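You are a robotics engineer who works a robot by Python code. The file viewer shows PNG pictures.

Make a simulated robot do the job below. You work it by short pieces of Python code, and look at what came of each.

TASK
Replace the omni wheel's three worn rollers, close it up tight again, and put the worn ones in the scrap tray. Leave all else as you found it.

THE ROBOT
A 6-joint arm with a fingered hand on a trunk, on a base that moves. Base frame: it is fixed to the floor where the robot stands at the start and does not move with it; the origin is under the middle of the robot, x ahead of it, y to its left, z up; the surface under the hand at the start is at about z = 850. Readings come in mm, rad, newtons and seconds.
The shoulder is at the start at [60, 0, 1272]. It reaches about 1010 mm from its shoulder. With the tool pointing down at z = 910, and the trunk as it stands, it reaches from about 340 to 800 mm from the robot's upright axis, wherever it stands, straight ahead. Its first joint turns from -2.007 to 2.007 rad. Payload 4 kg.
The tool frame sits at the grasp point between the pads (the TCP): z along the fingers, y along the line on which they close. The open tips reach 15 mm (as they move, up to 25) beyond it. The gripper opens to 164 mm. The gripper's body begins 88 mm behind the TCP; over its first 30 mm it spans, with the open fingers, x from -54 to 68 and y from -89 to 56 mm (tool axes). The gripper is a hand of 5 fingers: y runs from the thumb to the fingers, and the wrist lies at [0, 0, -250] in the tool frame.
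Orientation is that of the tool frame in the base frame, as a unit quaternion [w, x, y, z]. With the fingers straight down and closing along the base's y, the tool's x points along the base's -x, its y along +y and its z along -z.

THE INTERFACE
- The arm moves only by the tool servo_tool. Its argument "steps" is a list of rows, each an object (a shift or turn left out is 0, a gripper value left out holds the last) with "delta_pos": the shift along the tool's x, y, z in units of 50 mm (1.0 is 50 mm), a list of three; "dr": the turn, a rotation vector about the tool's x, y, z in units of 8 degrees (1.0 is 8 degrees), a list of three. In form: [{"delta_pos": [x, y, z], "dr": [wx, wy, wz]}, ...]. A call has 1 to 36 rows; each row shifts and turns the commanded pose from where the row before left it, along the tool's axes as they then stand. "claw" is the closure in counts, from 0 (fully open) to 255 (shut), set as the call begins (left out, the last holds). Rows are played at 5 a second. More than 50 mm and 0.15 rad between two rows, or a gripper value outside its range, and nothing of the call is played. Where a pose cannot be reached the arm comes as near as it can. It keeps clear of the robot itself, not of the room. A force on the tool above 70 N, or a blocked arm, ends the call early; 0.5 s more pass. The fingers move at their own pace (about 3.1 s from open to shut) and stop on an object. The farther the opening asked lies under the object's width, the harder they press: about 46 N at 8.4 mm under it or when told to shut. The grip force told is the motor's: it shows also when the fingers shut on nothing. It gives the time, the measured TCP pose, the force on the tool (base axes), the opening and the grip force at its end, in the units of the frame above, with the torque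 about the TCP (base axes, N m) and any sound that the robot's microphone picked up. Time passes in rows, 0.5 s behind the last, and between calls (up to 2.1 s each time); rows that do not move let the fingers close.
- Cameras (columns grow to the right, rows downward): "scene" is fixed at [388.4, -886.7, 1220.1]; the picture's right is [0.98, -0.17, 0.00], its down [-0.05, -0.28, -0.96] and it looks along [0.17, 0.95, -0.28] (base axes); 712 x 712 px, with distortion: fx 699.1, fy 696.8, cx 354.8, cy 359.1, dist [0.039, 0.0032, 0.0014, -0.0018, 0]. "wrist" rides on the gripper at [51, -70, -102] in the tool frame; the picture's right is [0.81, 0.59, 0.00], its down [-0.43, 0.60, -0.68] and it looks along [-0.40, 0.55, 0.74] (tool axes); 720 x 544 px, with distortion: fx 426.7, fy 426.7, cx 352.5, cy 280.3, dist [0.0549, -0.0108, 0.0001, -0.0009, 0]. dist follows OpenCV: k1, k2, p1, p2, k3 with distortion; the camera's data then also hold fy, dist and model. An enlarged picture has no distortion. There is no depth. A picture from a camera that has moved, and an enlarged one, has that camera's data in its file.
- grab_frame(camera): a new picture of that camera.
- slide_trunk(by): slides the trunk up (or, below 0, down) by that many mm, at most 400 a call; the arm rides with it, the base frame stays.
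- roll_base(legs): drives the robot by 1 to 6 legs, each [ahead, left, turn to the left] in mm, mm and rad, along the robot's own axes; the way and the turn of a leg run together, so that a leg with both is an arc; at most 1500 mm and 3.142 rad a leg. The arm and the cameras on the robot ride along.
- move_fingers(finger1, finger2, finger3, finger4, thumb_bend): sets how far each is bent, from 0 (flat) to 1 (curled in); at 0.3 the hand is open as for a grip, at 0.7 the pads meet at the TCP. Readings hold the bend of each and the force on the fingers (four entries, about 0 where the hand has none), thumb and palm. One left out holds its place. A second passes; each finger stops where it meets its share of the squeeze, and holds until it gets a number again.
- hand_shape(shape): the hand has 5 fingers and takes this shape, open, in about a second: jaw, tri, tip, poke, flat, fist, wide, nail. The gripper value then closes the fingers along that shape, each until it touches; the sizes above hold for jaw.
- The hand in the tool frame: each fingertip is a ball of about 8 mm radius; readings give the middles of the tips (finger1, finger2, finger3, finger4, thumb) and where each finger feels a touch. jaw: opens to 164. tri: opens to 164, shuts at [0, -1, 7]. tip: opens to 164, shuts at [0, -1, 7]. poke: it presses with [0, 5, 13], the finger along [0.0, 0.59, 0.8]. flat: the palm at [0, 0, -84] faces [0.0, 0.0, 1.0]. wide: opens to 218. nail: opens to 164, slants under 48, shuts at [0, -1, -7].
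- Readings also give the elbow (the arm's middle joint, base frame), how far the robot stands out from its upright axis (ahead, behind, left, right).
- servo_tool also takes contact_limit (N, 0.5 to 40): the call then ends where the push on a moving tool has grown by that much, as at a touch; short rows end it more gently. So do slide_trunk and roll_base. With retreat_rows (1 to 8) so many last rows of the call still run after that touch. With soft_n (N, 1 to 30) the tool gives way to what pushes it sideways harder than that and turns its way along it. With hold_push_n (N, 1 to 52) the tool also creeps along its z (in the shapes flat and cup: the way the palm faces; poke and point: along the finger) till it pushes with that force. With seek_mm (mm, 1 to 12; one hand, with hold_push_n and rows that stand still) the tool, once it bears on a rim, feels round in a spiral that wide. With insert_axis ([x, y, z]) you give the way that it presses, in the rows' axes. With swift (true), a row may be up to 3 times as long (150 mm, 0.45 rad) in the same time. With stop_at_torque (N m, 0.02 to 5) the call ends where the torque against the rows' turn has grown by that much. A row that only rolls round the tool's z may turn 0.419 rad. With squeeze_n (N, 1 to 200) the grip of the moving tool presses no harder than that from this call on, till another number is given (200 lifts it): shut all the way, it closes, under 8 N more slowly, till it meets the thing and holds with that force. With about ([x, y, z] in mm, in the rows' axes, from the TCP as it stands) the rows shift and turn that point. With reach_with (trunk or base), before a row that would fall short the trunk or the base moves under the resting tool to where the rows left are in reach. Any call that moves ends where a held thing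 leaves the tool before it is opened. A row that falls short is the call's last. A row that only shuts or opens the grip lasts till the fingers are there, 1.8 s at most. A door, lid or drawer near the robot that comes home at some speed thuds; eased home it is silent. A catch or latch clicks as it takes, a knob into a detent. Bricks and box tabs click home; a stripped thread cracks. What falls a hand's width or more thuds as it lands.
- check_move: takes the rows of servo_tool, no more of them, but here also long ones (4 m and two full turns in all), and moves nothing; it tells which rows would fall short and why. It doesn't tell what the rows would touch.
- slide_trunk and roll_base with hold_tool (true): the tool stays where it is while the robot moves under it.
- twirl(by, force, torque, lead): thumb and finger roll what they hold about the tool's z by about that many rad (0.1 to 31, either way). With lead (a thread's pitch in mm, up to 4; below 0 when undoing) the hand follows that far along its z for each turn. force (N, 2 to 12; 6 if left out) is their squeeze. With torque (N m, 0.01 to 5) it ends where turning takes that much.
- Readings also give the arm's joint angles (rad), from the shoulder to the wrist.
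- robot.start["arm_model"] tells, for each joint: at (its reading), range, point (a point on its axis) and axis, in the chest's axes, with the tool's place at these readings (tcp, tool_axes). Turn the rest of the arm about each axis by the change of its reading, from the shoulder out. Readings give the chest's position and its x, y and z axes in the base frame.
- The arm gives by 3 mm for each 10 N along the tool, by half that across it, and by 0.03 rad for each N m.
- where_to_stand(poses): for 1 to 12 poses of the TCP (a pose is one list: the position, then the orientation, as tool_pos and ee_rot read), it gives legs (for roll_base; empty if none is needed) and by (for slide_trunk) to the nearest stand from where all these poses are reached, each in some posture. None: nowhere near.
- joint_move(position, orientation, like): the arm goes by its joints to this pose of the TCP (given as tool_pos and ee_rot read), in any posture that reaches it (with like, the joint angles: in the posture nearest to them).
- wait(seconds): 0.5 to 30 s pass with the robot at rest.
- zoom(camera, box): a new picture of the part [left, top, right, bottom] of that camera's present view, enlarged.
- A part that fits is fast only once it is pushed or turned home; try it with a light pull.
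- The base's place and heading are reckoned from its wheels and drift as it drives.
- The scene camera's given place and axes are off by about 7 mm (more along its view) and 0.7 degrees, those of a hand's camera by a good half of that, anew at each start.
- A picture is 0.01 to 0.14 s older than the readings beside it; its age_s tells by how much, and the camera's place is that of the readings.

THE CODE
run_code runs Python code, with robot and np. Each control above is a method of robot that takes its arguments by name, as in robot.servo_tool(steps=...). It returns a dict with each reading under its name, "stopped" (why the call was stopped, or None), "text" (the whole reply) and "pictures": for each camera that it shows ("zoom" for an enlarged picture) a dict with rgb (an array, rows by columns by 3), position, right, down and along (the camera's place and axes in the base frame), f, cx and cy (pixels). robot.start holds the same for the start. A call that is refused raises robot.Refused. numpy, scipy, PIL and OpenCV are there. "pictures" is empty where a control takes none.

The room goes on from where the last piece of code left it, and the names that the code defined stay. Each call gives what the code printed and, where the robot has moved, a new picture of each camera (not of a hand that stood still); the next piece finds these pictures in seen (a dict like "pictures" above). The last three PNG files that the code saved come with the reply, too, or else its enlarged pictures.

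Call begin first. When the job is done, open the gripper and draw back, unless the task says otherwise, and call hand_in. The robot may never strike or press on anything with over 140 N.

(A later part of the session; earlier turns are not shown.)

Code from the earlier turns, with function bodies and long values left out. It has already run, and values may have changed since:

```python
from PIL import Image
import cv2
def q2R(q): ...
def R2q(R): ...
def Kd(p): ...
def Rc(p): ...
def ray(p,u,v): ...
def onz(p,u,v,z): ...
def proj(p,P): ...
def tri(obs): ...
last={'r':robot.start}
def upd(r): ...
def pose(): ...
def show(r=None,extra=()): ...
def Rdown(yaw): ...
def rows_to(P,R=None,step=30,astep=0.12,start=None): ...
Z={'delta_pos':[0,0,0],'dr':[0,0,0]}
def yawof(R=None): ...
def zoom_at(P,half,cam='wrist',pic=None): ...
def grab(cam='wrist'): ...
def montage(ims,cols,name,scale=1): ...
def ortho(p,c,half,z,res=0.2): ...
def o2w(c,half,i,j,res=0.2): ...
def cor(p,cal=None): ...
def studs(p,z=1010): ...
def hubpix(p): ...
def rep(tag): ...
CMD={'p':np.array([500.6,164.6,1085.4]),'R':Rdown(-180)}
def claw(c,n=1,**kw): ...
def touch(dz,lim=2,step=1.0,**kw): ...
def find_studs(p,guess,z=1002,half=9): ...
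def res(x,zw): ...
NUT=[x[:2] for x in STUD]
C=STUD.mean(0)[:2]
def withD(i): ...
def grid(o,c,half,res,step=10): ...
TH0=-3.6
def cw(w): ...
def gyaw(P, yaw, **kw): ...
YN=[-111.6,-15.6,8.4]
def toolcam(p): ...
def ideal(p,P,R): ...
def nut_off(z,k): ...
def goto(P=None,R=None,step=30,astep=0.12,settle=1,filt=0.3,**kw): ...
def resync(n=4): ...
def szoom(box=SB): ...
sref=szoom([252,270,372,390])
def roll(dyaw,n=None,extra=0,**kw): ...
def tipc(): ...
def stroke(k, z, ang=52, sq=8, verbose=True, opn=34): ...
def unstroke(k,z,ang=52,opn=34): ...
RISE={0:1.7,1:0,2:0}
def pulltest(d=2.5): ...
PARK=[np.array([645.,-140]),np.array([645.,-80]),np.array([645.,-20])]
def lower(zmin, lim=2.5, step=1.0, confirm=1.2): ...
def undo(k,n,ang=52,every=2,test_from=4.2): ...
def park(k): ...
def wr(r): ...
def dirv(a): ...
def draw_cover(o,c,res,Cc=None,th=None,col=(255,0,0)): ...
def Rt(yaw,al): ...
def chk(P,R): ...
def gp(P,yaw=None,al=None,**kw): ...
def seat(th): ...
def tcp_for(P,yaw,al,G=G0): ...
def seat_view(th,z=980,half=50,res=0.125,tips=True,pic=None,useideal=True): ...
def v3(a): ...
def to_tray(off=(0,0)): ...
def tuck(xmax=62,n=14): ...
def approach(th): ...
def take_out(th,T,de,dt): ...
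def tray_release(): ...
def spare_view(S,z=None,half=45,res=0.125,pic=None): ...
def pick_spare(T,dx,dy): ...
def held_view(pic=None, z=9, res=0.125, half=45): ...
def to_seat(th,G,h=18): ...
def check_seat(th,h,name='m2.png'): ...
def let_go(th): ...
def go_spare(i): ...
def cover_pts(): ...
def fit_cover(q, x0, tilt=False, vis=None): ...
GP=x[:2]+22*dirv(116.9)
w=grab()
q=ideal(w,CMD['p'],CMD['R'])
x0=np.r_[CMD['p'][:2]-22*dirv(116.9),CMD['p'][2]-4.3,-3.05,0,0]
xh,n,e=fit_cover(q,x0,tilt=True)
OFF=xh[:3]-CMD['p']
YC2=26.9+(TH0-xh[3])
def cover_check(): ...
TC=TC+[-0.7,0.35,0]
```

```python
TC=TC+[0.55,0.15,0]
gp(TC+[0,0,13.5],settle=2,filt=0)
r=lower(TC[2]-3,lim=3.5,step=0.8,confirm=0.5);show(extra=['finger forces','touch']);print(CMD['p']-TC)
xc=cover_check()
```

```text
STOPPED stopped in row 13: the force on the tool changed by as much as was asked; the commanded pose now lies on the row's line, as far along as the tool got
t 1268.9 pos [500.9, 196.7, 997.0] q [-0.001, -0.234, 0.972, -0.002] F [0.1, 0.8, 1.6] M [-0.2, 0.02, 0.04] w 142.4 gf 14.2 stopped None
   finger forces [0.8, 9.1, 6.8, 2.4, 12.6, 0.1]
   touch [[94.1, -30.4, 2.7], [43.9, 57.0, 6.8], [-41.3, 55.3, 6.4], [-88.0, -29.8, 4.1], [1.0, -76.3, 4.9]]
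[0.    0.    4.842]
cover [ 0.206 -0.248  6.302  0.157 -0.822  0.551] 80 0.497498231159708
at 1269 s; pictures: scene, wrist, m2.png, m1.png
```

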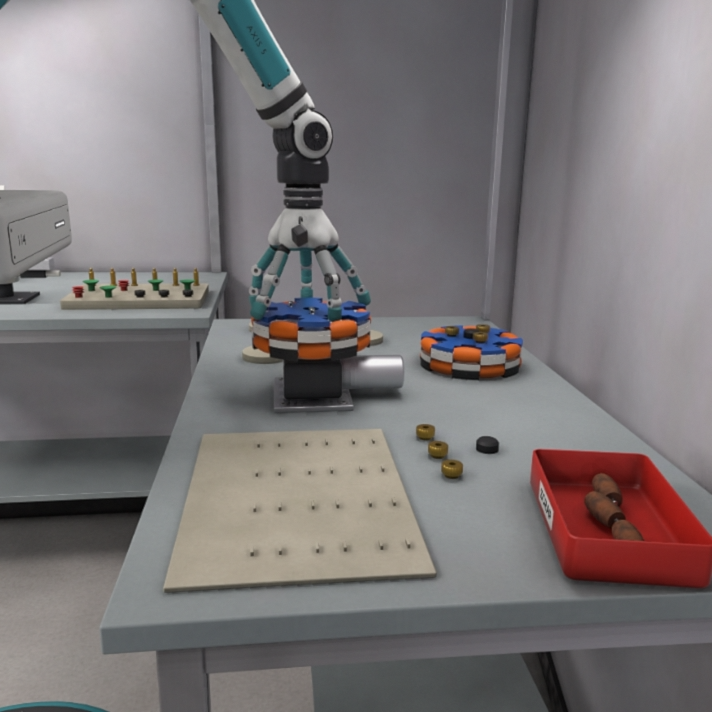

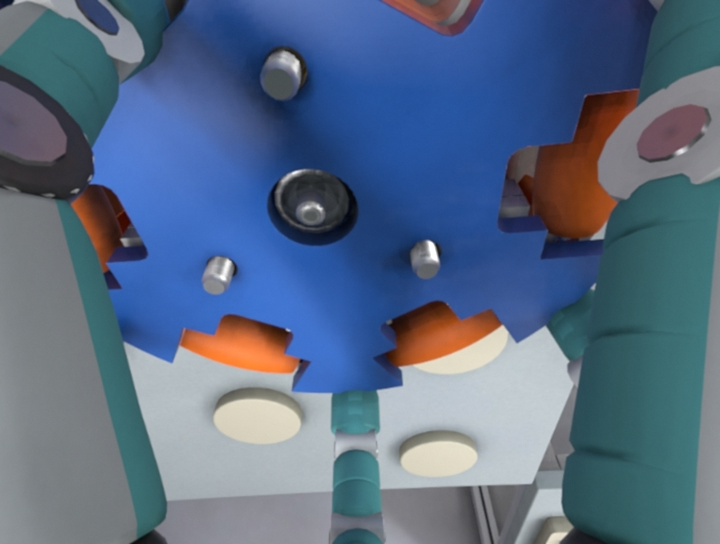

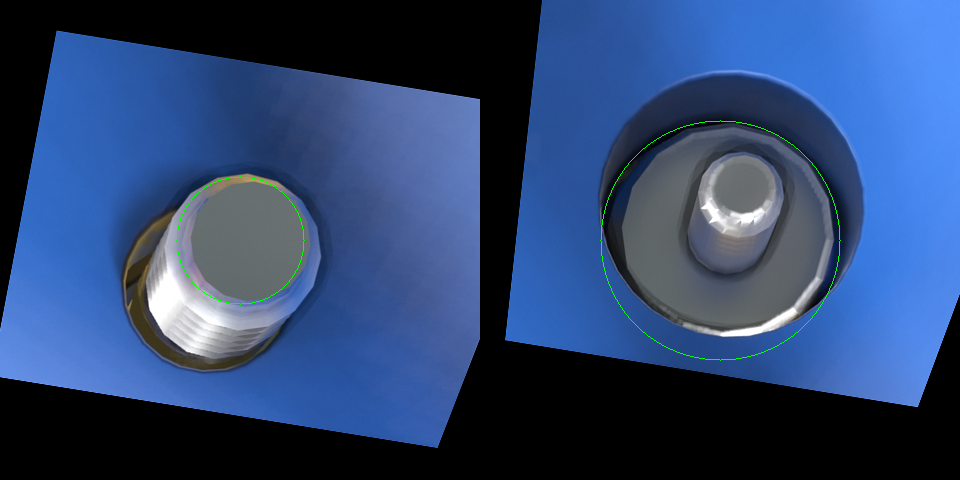

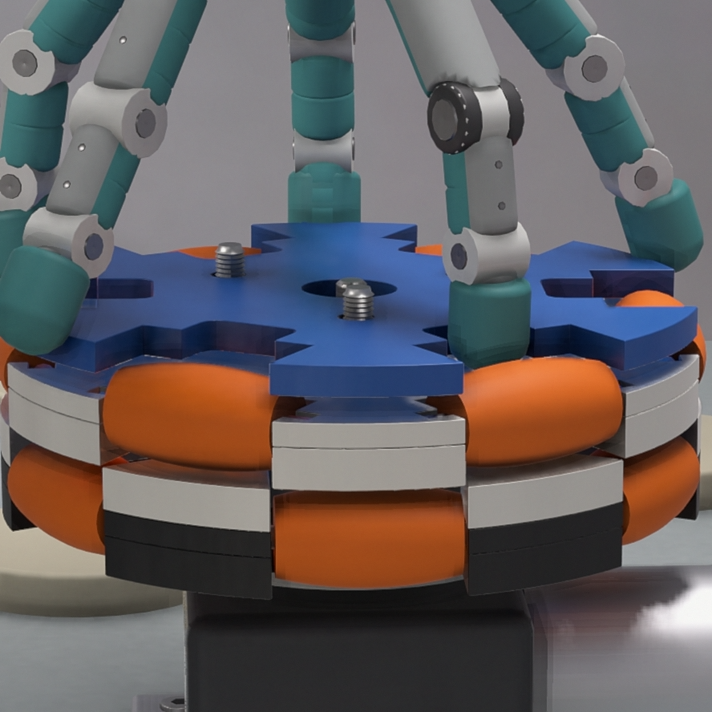

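```python
gp(CMD['p']+[0,0,2.5],settle=1,filt=0)
TC=TC+[0.75,0.0,0]
gp([*TC[:2],CMD['p'][2]],settle=2,filt=0);show()
r=lower(TC[2]-3,lim=3.5,step=0.8,confirm=0.5);show(extra=['finger forces','touch']);print(CMD['p']-TC)
xc=cover_check()
```

```text
t 1270.9 pos [501.3, 196.2, 999.2] q [-0.001, -0.233, 0.972, 0.001] F [-0.1, 0.7, -1.9] M [0.03, -0.02, 0.03] w 142.1 gf 13.6 stopped None
STOPPED stopped in row 12: the force on the tool changed by as much as was asked; the commanded pose now lies on the row's line, as far along as the tool got
t 1277.1 pos [503.1, 196.1, 991.0] q [0.001, -0.233, 0.972, 0.0] F [-1.2, 0.4, 2.6] M [0.03, -0.09, -0.03] w 142.0 gf 13.8 stopped None
   finger forces [0.9, 9.9, 6.2, 2.5, 12.3, 0.1]
   touch [[93.3, -32.1, 3.9], [43.7, 57.2, 7.0], [-42.7, 55.2, 7.5], [-88.4, -29.8, 4.0], [0.4, -75.6, 4.8]]
[ 0.  0. -3.]
cover [ 1.009 -0.323 -1.334  0.419 -0.629  0.49 ] 76 0.5151501047058031
at 1277 s; pictures: scene, wrist, m2.png, m1.png
```

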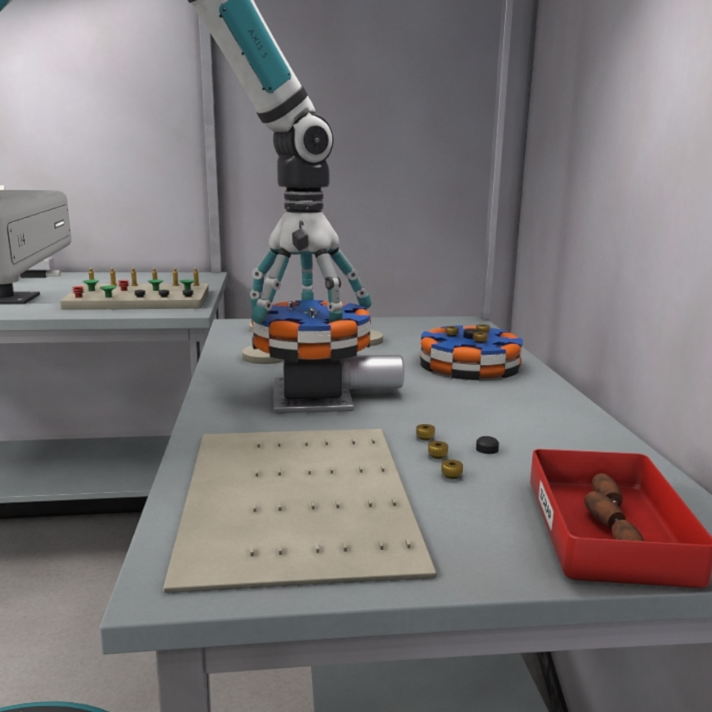

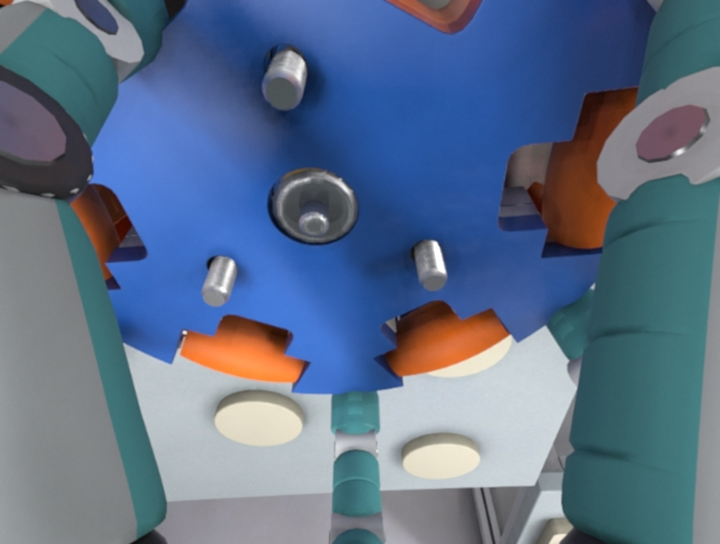

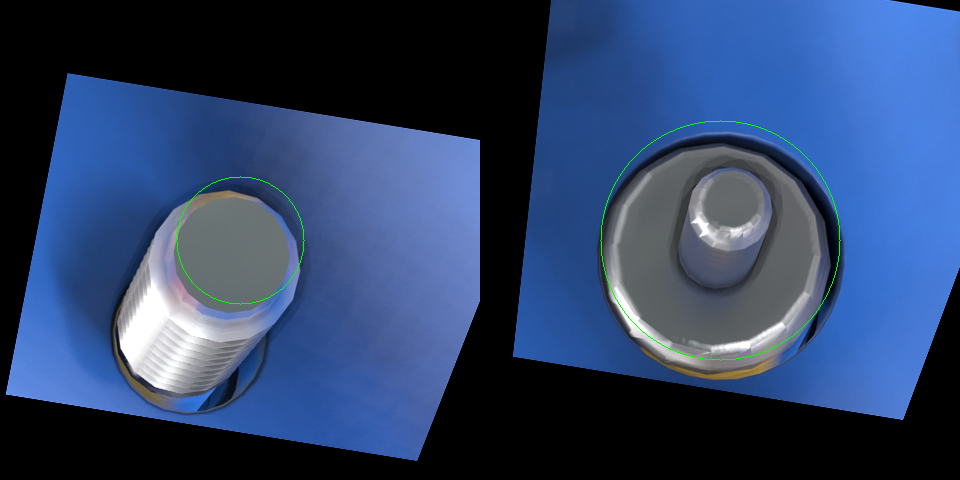

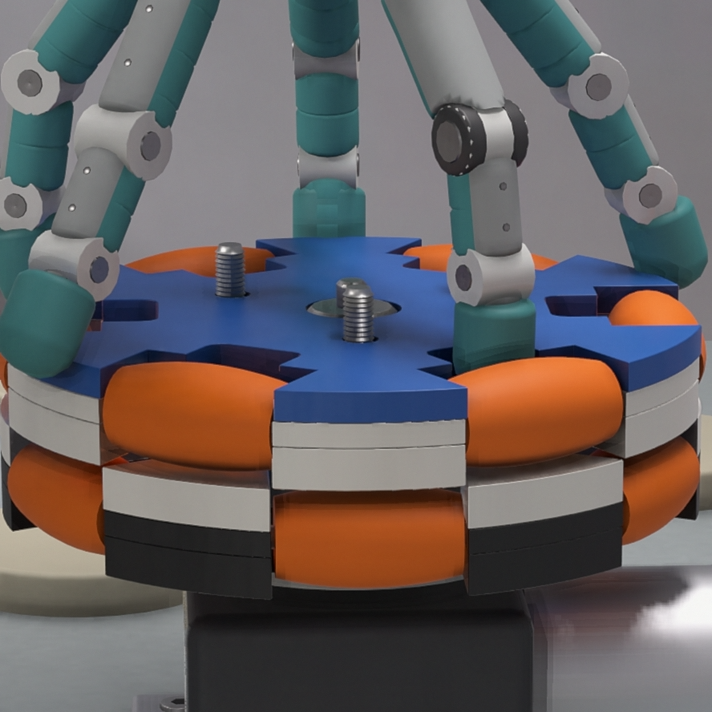

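```python
gp(CMD['p']+[-0.3,0,1.2],settle=1,filt=0)
r=claw(cw(151),3);show(extra=['finger forces','fingertips'])
r=gp(CMD['p']+[0,0,22],step=1.5,settle=2,contact_limit=3,filt=0);show()
r=gp(CMD['p']+[0,0,50],step=15,settle=2)
s1=szoom([252,270,372,390])
montage([sref['rgb'][130:560],s1['rgb'][130:560]],1,'m1.png',1.5)
w=grab();print(fit_cover(cor(w),[*C,988,TH0,0,0],tilt=True))
```

```text
t 1279.9 pos [503.1, 197.0, 992.5] q [-0.001, -0.234, 0.972, 0.001] F [-0.2, 0.4, 0.7] M [-0.02, 0.0, -0.01] w 152.2 gf 0.1 stopped None
   finger forces [0.6, 0.1, 0.1, 1.1, 0.0, 0.1]
   fingertips [[101.1, -32.5, -0.3], [49.6, 66.1, 6.9], [-46.5, 64.5, 6.7], [-94.8, -31.0, 1.4], [0.2, -83.6, 6.4]]
t 1283.5 pos [502.5, 196.8, 1014.2] q [0.0, -0.234, 0.972, 0.001] F [0.5, -0.5, 0.5] M [-0.01, 0.02, 0.0] w 150.8 gf 0.1 stopped None
(array([509.14 , 172.033, 989.479,  -3.369,  -0.571,  -0.033]), 112, 0.4345028605682776)
at 1285 s; pictures: scene, wrist, m1.png
```

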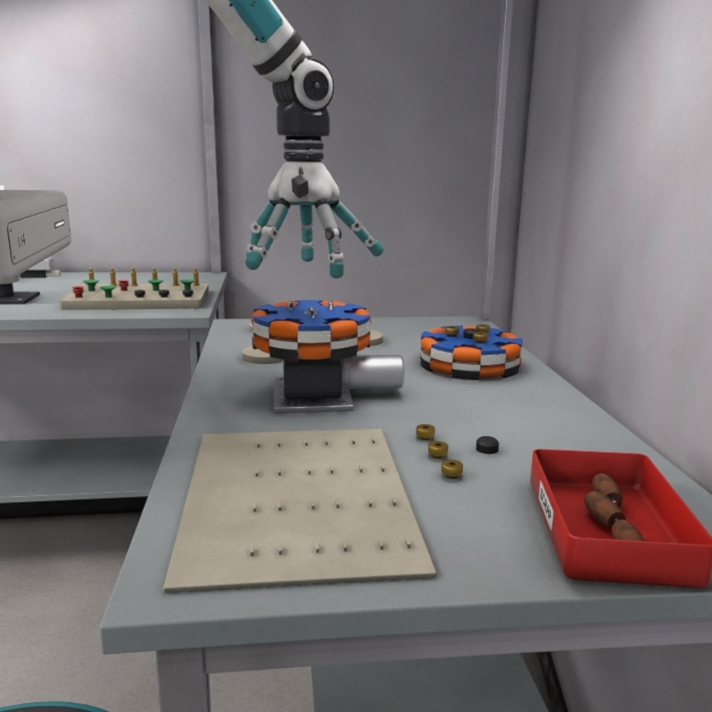

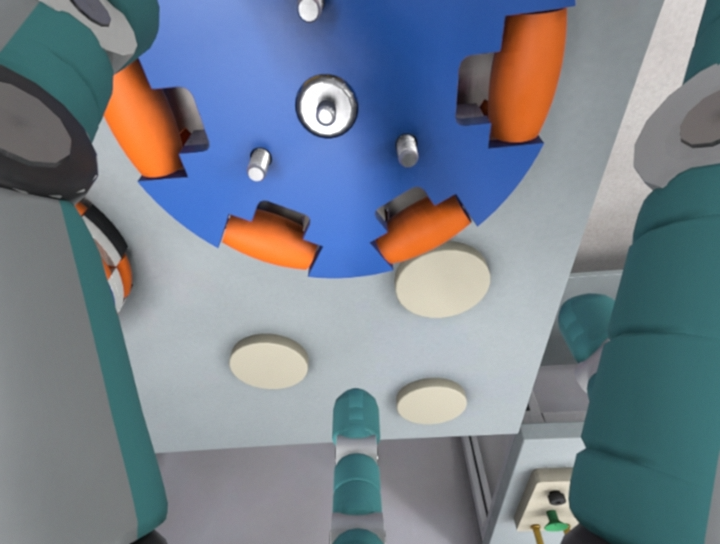

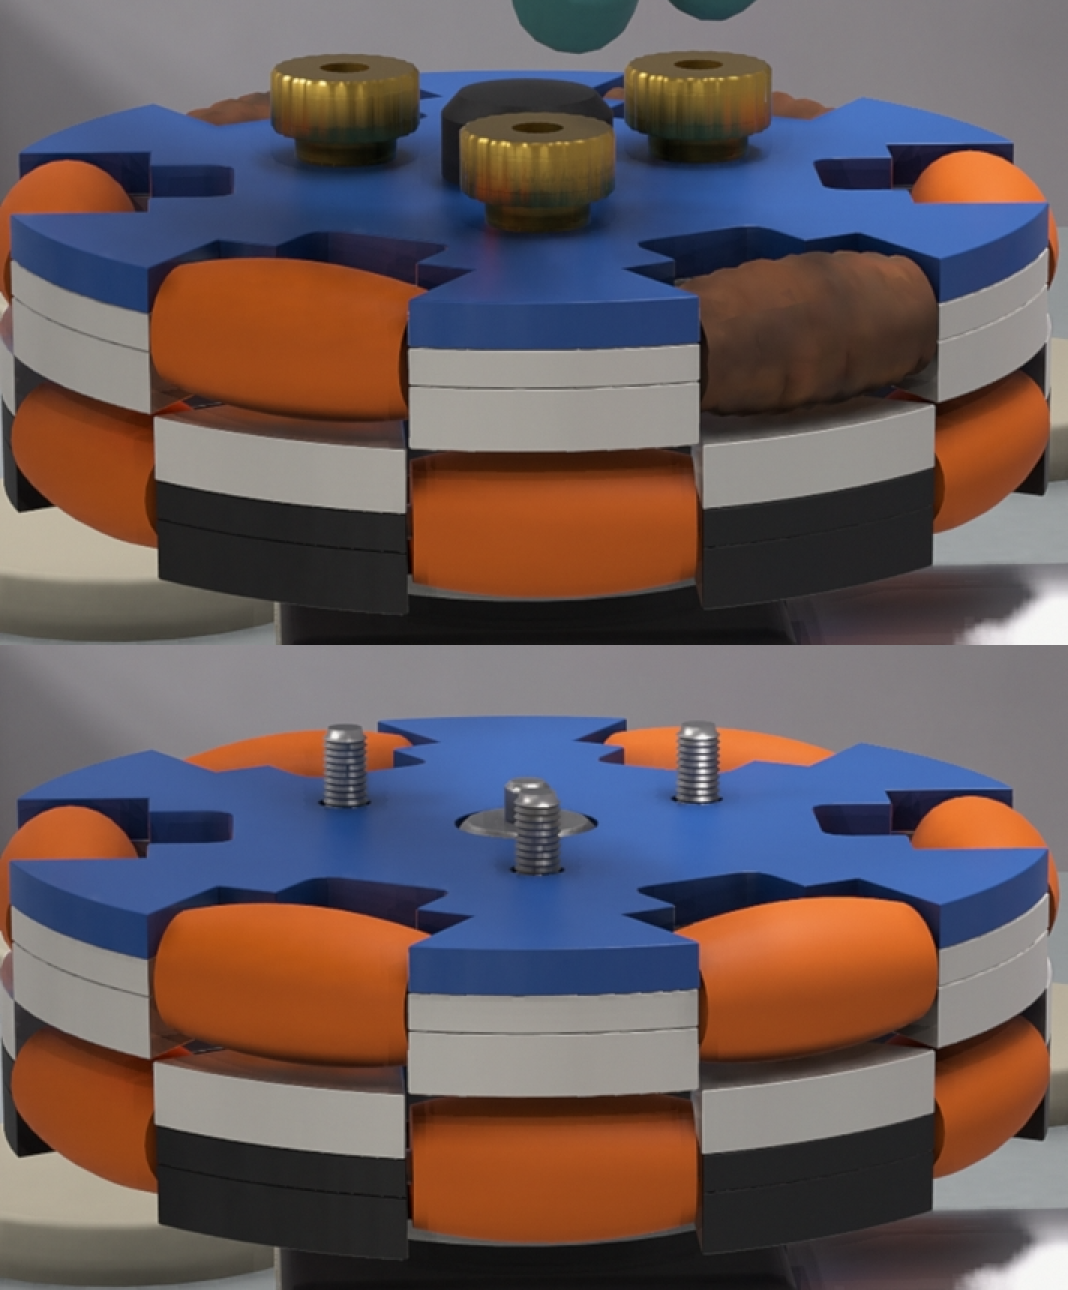

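```python
upd(robot.hand_shape(shape='tip'))
def nut_top(q,c,z,half=22):
    # centre of the nut's top face: the dark hole's centre in a rectified picture
    o=ortho(q,c,half,z,0.1);n=o.shape[0]
    v=o.copy();cv2.circle(v,(n//2,n//2),130,(0,255,0),1);cv2.circle(v,(n//2,n//2),43,(0,255,0),1)
    cv2.line(v,(n//2,n//2-6),(n//2,n//2+6),(0,255,0),1);cv2.line(v,(n//2-6,n//2),(n//2+6,n//2),(0,255,0),1)
    f=cv2.GaussianBlur(o.astype(np.float32),(0,0),1.2);g=f[...,0]+f[...,1]
    ang=np.linspace(0,2*np.pi,48,endpoint=False);best=None
    gy,gx=np.gradient(g)
    S=np.zeros_like(g)
    for R_ in (41,43,45):
        K=np.zeros((101,101),np.float32);Kx=K.copy();Ky=K.copy()
        for a in np.linspace(0,2*np.pi,300,endpoint=False):
            i,j=int(round(50+R_*np.cos(a))),int(round(50+R_*np.sin(a)));Kx[j,i]+=np.cos(a);Ky[j,i]+=np.sin(a)
        m=np.hypot(gx,gy)+2
        S=np.maximum(S,cv2.filter2D(gx/m,-1,Kx)+cv2.filter2D(gy/m,-1,Ky))
    S[:n//2-70]=S[n//2+70:]=0;S[:,:n//2-70]=S[:,n//2+70:]=0
    j,i=np.unravel_index(np.argmax(S),S.shape);cv2.circle(v,(int(i),int(j)),43,(255,0,0),1)
    return o2w(c,half,i,j,0.1),float(S[j,i]/300),v
def go_nut(k):
    gp([*CMD['p'][:2],max(1060,CMD['p'][2])],step=25)
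    gp([*PARK[k],1050],-90,0,step=25,claw=cw(42))
    gp([*PARK[k],920],step=25,settle=2);gp([*PARK[k],888],step=10,settle=3);show()
    z=zoom_at([*PARK[k],866],60);c,s,v=nut_top(ideal(z,CMD['p'],CMD['R']),PARK[k],866.3);print(c-PARK[k],s)
    Image.fromarray(v).save('m2.png');return c
c=go_nut(2)
```

```text
t 1293.5 pos [643.9, -19.6, 888.7] q [-0.004, 0.705, 0.709, 0.0] F [0.0, 0.5, 0.9] M [-0.03, 0.01, -0.02] w 41.1 gf 0.2 stopped None
[-0.55 -0.45] 0.7853620648384094
at 1294 s; pictures: scene, wrist, m2.png
```

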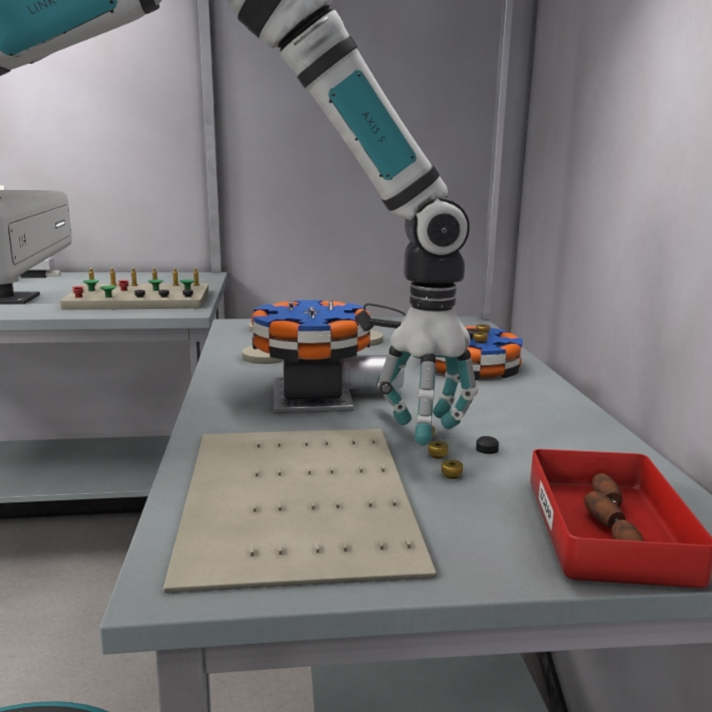

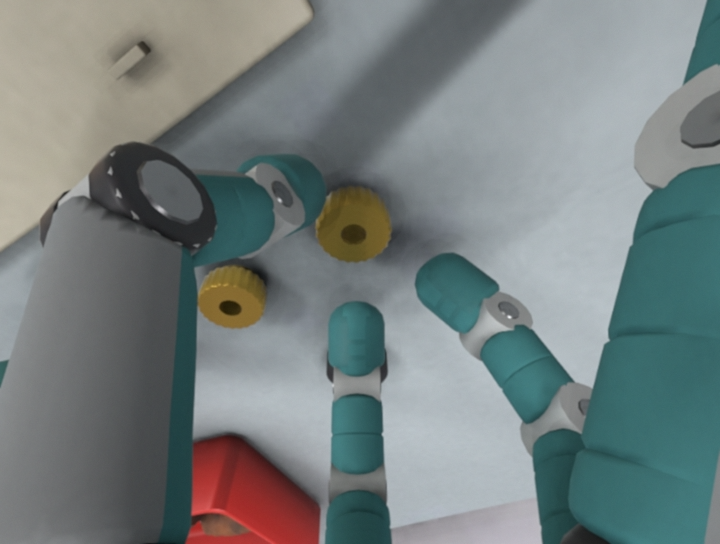

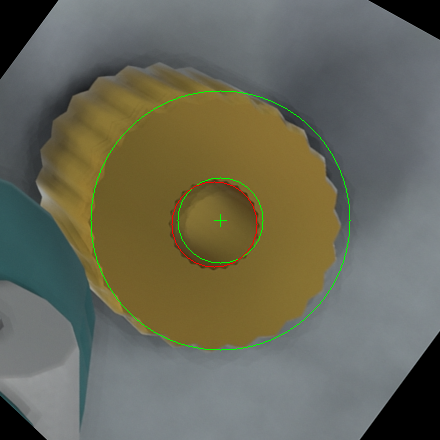

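```python
def grab_nut(c):
    gp([*c,878],step=5,filt=0,claw=cw(36))
    r=gp([*c,867.7],step=1.5,settle=2,contact_limit=3,filt=0);show(extra=['finger forces'])
    r=claw(255,7,squeeze_n=8);show(extra=['fingertips','touch'])
    assert 17<r['gripper_width']<27
    r=gp(CMD['p']+[0,0,15],step=3,settle=1,filt=0)
    r=gp([*c,1055],step=20,settle=1)
def nut_check(k,ztop):
    w=grab();q=ideal(w,CMD['p'],CMD['R'])
    x,n,e=fit_cover(q,[*C,988,TH0,0,0],tilt=False)
    z=zoom_at(CMD['p']-[0,0,5],70,pic=w);qz=ideal(z,CMD['p'],CMD['R'])
    c,s,v=nut_top(qz,CMD['p'][:2],CMD['p'][2]-ztop)
    d=x[:3]-np.r_[C,988]
    print('cover off',d,x[3]-TH0,n,e,'nut in hand',c-CMD['p'][:2],s,'nut - stud',c-(NUT[k]+d[:2]))
    sc=szoom([252,260,372,380])
    montage([np.pad(v,((0,272),(0,0),(0,0))),sc['rgb']],2,'m1.png');Image.fromarray(z['rgb']).save('m2.png')
    return c-(NUT[k]+d[:2]),d
def over_stud(k,yaw):
    gp([*NUT[k],1055],yaw,0,step=20,astep=0.1,settle=2)
    gp([*NUT[k],1035],step=8,settle=2)
    r=gp([*NUT[k],1024],step=3,settle=3,contact_limit=3);show(extra=['touch'])
grab_nut(c)
k=2;SA=45
over_stud(k,YN[k]+SA)
e,d=nut_check(k,1.6)
```

```text
t 1296.5 pos [644.7, -19.9, 868.1] q [-0.004, 0.705, 0.709, 0.001] F [-0.2, -0.2, -0.7] M [0.01, -0.01, -0.02] w 35.6 gf 0.1 stopped None
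   finger forces [0.0, 0.0, 0.0, 0.0, 0.0, 0.1]
t 1298.9 pos [644.7, -19.9, 868.0] q [-0.004, 0.705, 0.709, 0.001] F [0.2, 0.7, 0.5] M [0.0, -0.03, 0.01] w 22.8 gf 8.0 stopped None
   fingertips [[90.0, -27.9, 5.3], [10.8, 15.1, 6.0], [-10.8, 14.7, 6.3], [-89.7, -28.8, 5.1], [0.0, -18.4, 5.7]]
   touch [None, [7.8, 9.8, 6.1], [-8.3, 9.4, 5.9], None, [0.1, -13.2, 5.9]]
t 1311.6 pos [542.6, 187.5, 1023.4] q [-0.001, -0.451, 0.893, 0.002] F [-0.1, 0.9, -0.2] M [-0.01, 0.0, -0.03] w 23.1 gf 7.8 stopped None
   touch [None, [7.8, 10.1, 5.9], [-7.7, 10.2, 6.1], None, [0.2, -12.0, 6.1]]
cover off [ 0.045  0.127 -0.407] 0.06133901316240431 52 0.5983415056280386 nut in hand [-0.35  1.15] 0.6914659738540649 nut - stud [-0.207  0.531]
at 1312 s; pictures: scene, wrist, m1.png, m2.png
```

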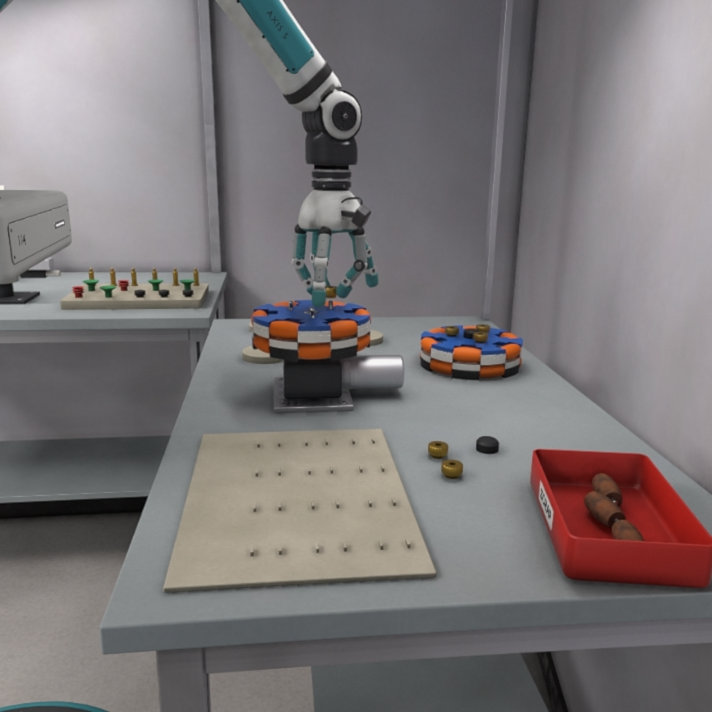

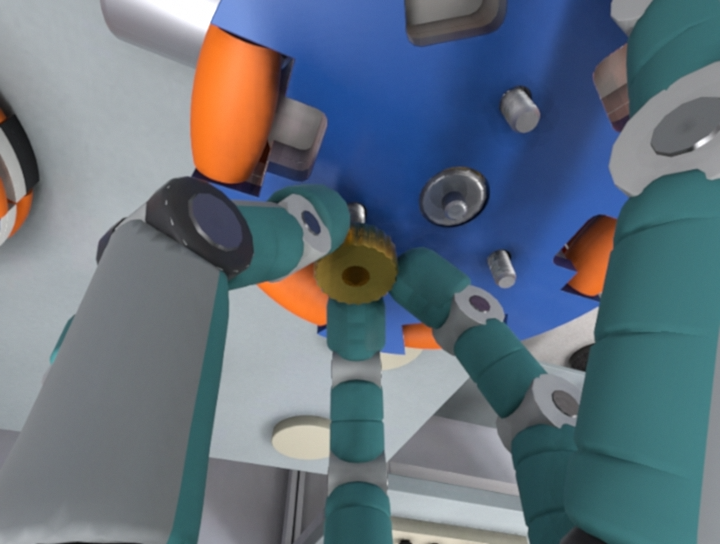

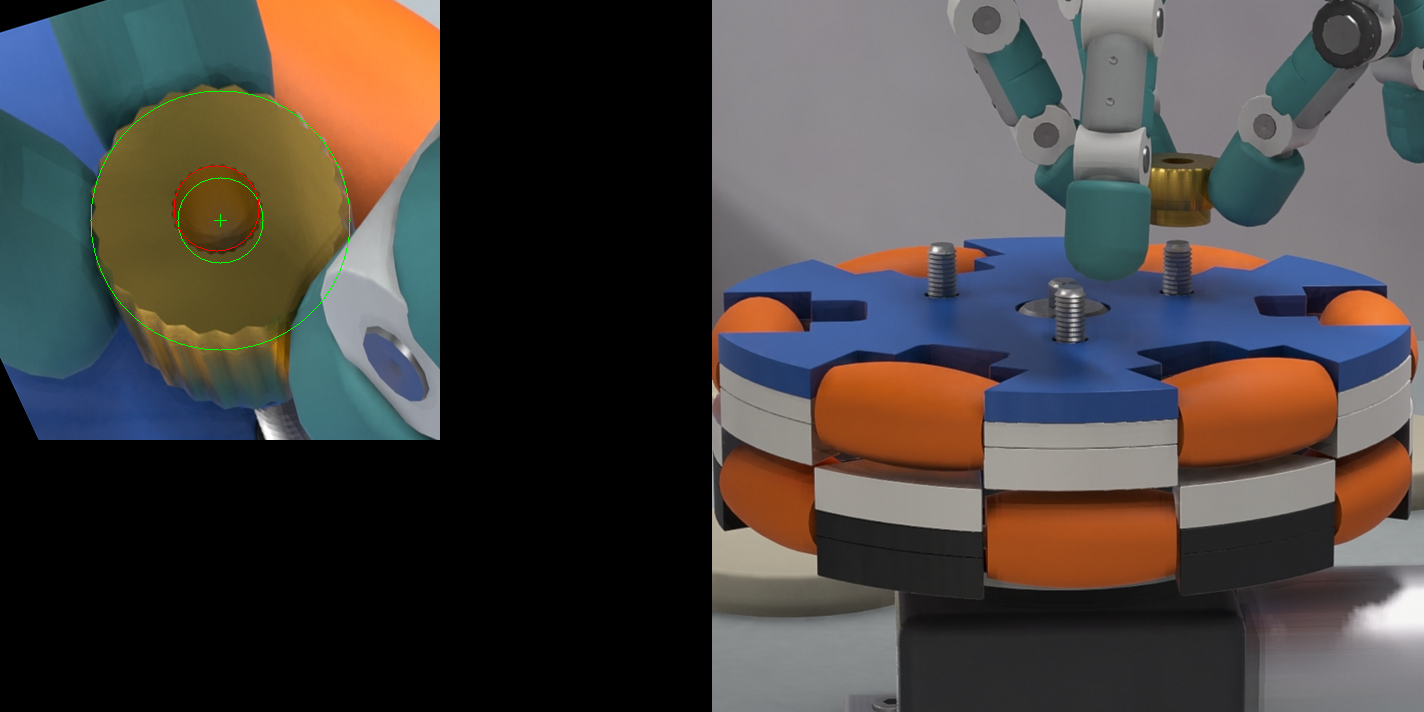

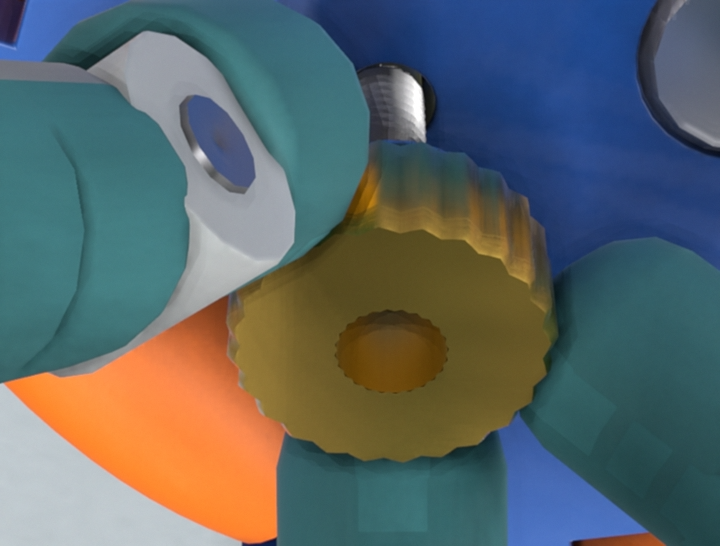

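```python
gp([*(CMD['p'][:2]-0.3*e),1023.5],settle=1,filt=0)
r=lower(1007,lim=2.5,step=0.8);show(extra=['touch','finger forces']);print(CMD['p'])
e,d=nut_check(k,1.0)
```

```text
STOPPED stopped in row 19: the force on the tool changed by as much as was asked; the commanded pose now lies on the row's line, as far along as the tool got
STOPPED stopped in row 3: the force on the tool changed by as much as was asked; the commanded pose now lies on the row's line, as far along as the tool got
t 1320.3 pos [543.2, 189.5, 1008.5] q [-0.001, -0.451, 0.893, 0.002] F [0.1, -0.8, 1.4] M [-0.01, 0.0, -0.02] w 22.4 gf 8.2 stopped None
   touch [None, [8.5, 10.1, 5.4], [-8.0, 10.1, 6.4], None, [0.0, -13.3, 5.8]]
   finger forces [0.0, 4.7, 3.8, 0.0, 8.3, 0.0]
[ 542.225  188.488 1008.9  ]
cover off [-0.412 -1.045 -0.82 ] -0.17736947070996623 51 0.44999552775442764 nut in hand [-0.35  0.75] 0.5925363898277283 nut - stud [0.311 1.144]
at 1320 s; pictures: scene, wrist, m1.png, m2.png
```

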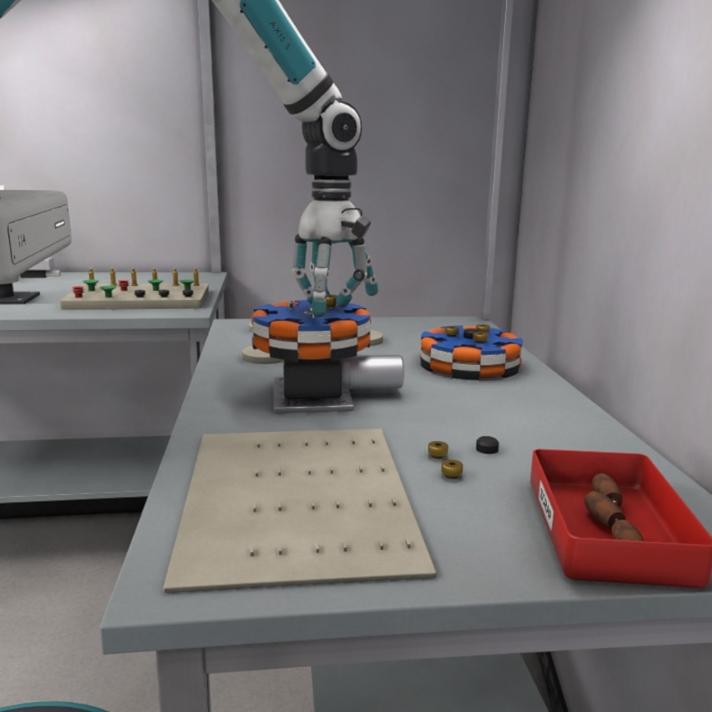

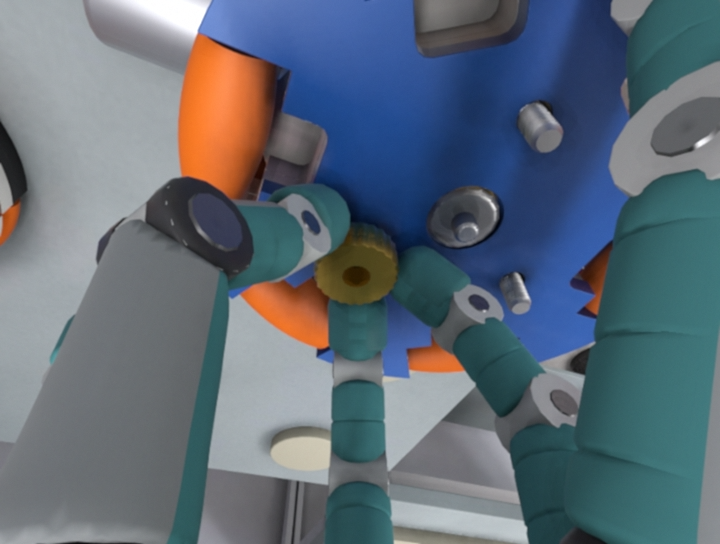

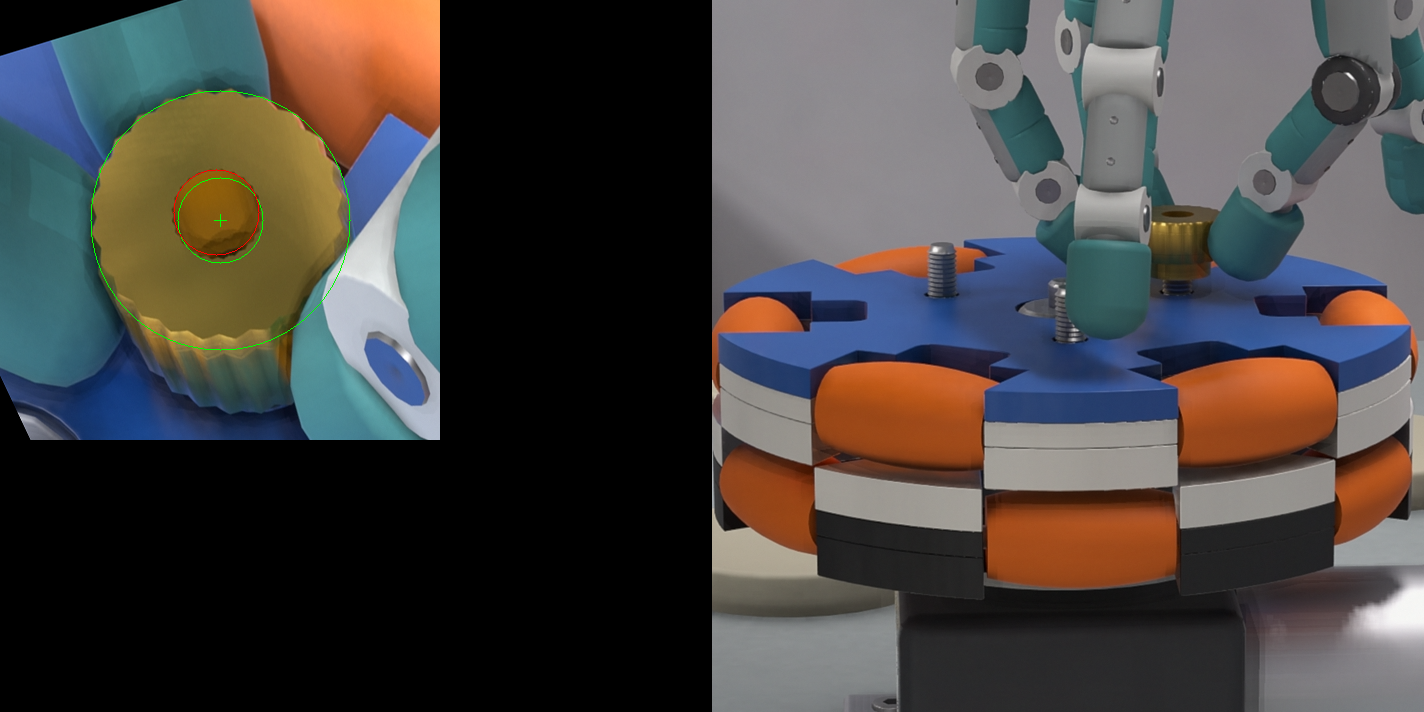

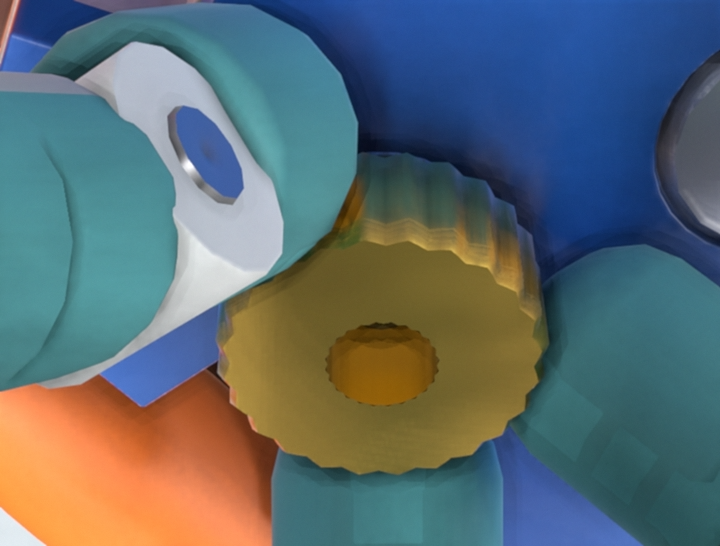

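```python
def mz(n=3):
    v=[last['r']['moment'][2]]
    for i in range(n-1): v.append(upd(robot.wait(seconds=0.5))['moment'][2])
    return float(np.mean(v))
def close_on(sq):
    r=claw(255,1,squeeze_n=sq)
    for i in range(5):
        if r['grip_force']>0.7*sq and r['finger forces'][4]>0.4*sq: break
        r=claw(255,1)
    assert 16<r['gripper_width']<27,r['text']
    return r
def turn_down(ang,dz,n=None,**kw):
    n=n or int(np.ceil(ang/15))
    rows=[{'delta_pos':[0,0,dz/n/50],'dr':[0,0,ang/n/8]}]*n+[Z]
    r=upd(robot.servo_tool(steps=rows,**kw))
    if r['stopped']:
        print('STOPPED',r['stopped']);y=yawof();y+=360*round((CMD['yaw']-y)/360);CMD['p'][2]-=dz*abs(y-CMD['yaw'])/ang;CMD['yaw']=y
    else: CMD['yaw']-=ang;CMD['p'][2]-=dz
    CMD['R']=Rdown(CMD['yaw']);return r
def back(k,z,sa=None):
    sa=SA if sa is None else sa
    claw(cw(34),1)
    roll(YN[k]+sa-CMD['yaw'])
    goto([*XY[k],z],settle=0,filt=0)
XY={k:CMD['p'][:2].copy()}
def run_down(k,n,push=0.8,pull=(),sq=8):
    for i in range(n):
        if last['r']['grip_force']<3:
            close_on(sq);goto(CMD['p']-[0,0,push],settle=0,filt=0)
        r=turn_down(2*SA,0.31);RISE[k]-=0.3125
        F=np.array(r['contact_force']);m=r['moment'][2]
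        print(round(RISE[k],2),r['contact_force'],m,r['gripper_width'],r['tool_pos'][2])
        assert np.linalg.norm(F)<15
        XY[k]+=np.clip(0.06*F[:2],-0.3,0.3)
        if m>0.08 and mz()>0.07: print('torque');return True
        if i in pull:
            f=pulltest(3.2);print('   pull',f);goto(CMD['p']-[0,0,2.5],settle=0,filt=0)
        back(k,1006.0+RISE[k])
    return False
RISE[k]=4.8
run_down(k,5,pull=(2,4))
sc=szoom([252,260,372,380]);Image.fromarray(sc['rgb']).save('m1.png')
```

```text
4.49 [0.9, 2.0, 2.6] 0.0 23.1 1008.0
4.17 [-1.0, 0.2, 0.8] 0.06 21.3 1007.1
3.86 [0.7, 2.5, 1.9] 0.04 20.1 1008.6
   pull -3.59
3.55 [0.7, 2.3, 2.6] 0.02 19.4 1008.8
3.24 [0.2, 2.2, -0.1] 0.05 20.7 1007.5
   pull -3.91
at 1357 s; pictures: scene, wrist, m1.png
```

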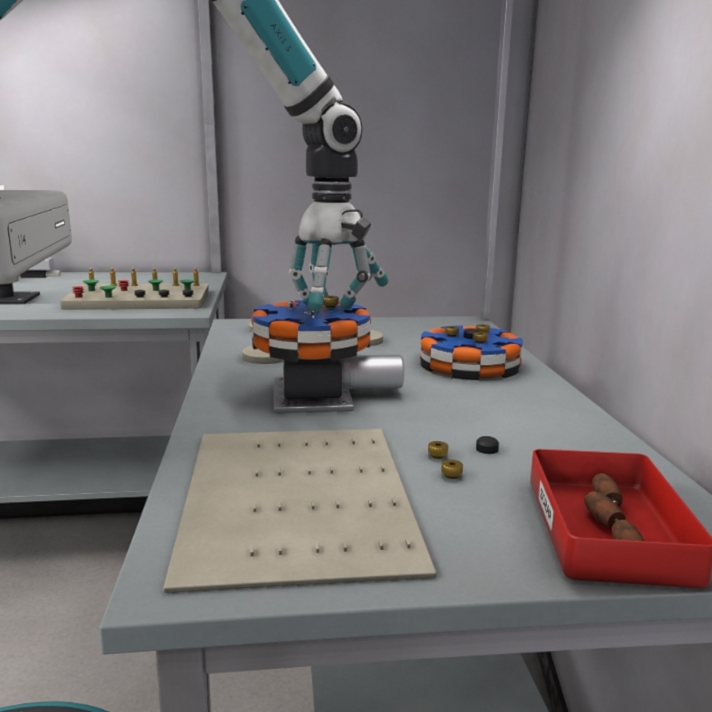

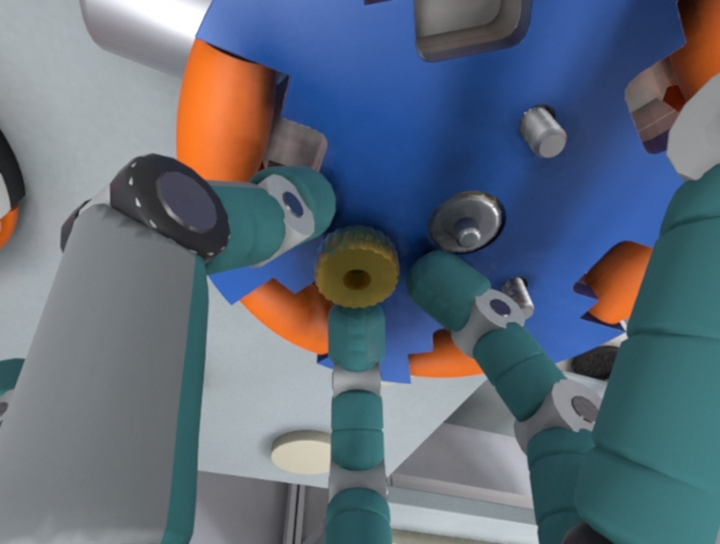

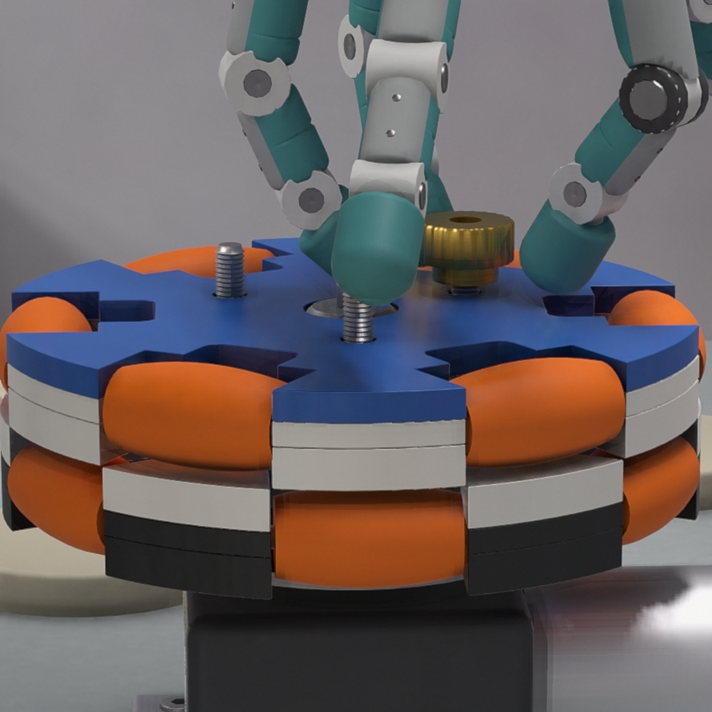

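```python
RISE[k]=3.5;goto([*XY[k],1006+RISE[k]],filt=0)
done=run_down(k,10,push=0.4)
sc=szoom([252,270,372,390]);montage([sref['rgb'][100:400],sc['rgb'][100:400]],1,'m1.png',1.6)
```

```text
3.19 [-0.3, -0.6, -0.5] -0.01 24.0 1006.4
2.88 [-0.8, -0.9, 2.4] 0.03 22.1 1006.4
2.56 [-0.4, -0.6, 1.2] 0.06 20.1 1006.2
2.25 [1.5, 0.1, 1.0] 0.04 19.6 1004.9
1.94 [-1.1, 0.9, 0.8] 0.02 22.0 1004.3
1.62 [-0.1, 0.0, 1.0] 0.03 21.2 1004.1
1.31 [0.7, 0.3, 3.0] 0.04 21.8 1003.9
1.0 [1.1, -0.1, 3.7] 0.02 35.4 1003.8
Traceback (most recent call last):
  File "code83", line 3, in <module>
    done=run_down(k,10,push=0.4)
  File "code82", line 30, in run_down
    close_on(sq);goto(CMD['p']-[0,0,push],settle=0,filt=0)
    ~~~~~~~~^^^^
  File "code82", line 11, in close_on
    assert 16<r['gripper_width']<27,r['text']
           ^^^^^^^^^^^^^^^^^^^^^^^^
AssertionError: time: 1415.6
tool_pos: [543.9, 191.8, 1003.1]
ee_rot: [0.001, -0.449, 0.893, 0.001]
contact_force: [4.1, 3.7, 1.7]
mean force: [2.84, 4.24, 2.1]
moment: [0.07, -0.07, 0.02]
gripper_width: 28.7
grip_force: 8.0
shape: tip
bend: [0.03, 0.64, 0.59, 0.06, 0.64]
finger forces: [0.0, 3.5, 4.5, 0.0, 6.3, 0.1]
fingertips: [[110.9, -36.0, -8.9], [11.7, 17.1, 7.1], [-19.1, 23.2, 8.1], [-110.4, -36.6, -8.7], [-0.3, -23.2, 6.5]]
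touch: [-, [10.2, 11.5, 7.9], [-14.5, 24.7, 17.2], -, [5.5, -24.0, 15.0]]
joint angles: [-0.372, 0.593, 0.0, 1.859, 0.007, 0.684, -2.136]
elbow: [273.4, 83.4, 1541.8]
joints allow a turn about the tool's z of: [5.061, -0.873]
trunk travel left (down, up): [-800.0, 190.0]
robot x, y, heading: [1.4, 0.7, -0.003]
stands out: [652.0, 308.0, 308.0, 308.0]
chest position: [2.5, 2.2, 1271.5]
chest axes: [[1.0, -0.0001, -0.0019], [0.0001, 1.0, -0.0019], [0.0019, 0.0019, 1.0]]
at 1416 s; pictures: scene, wrist
```

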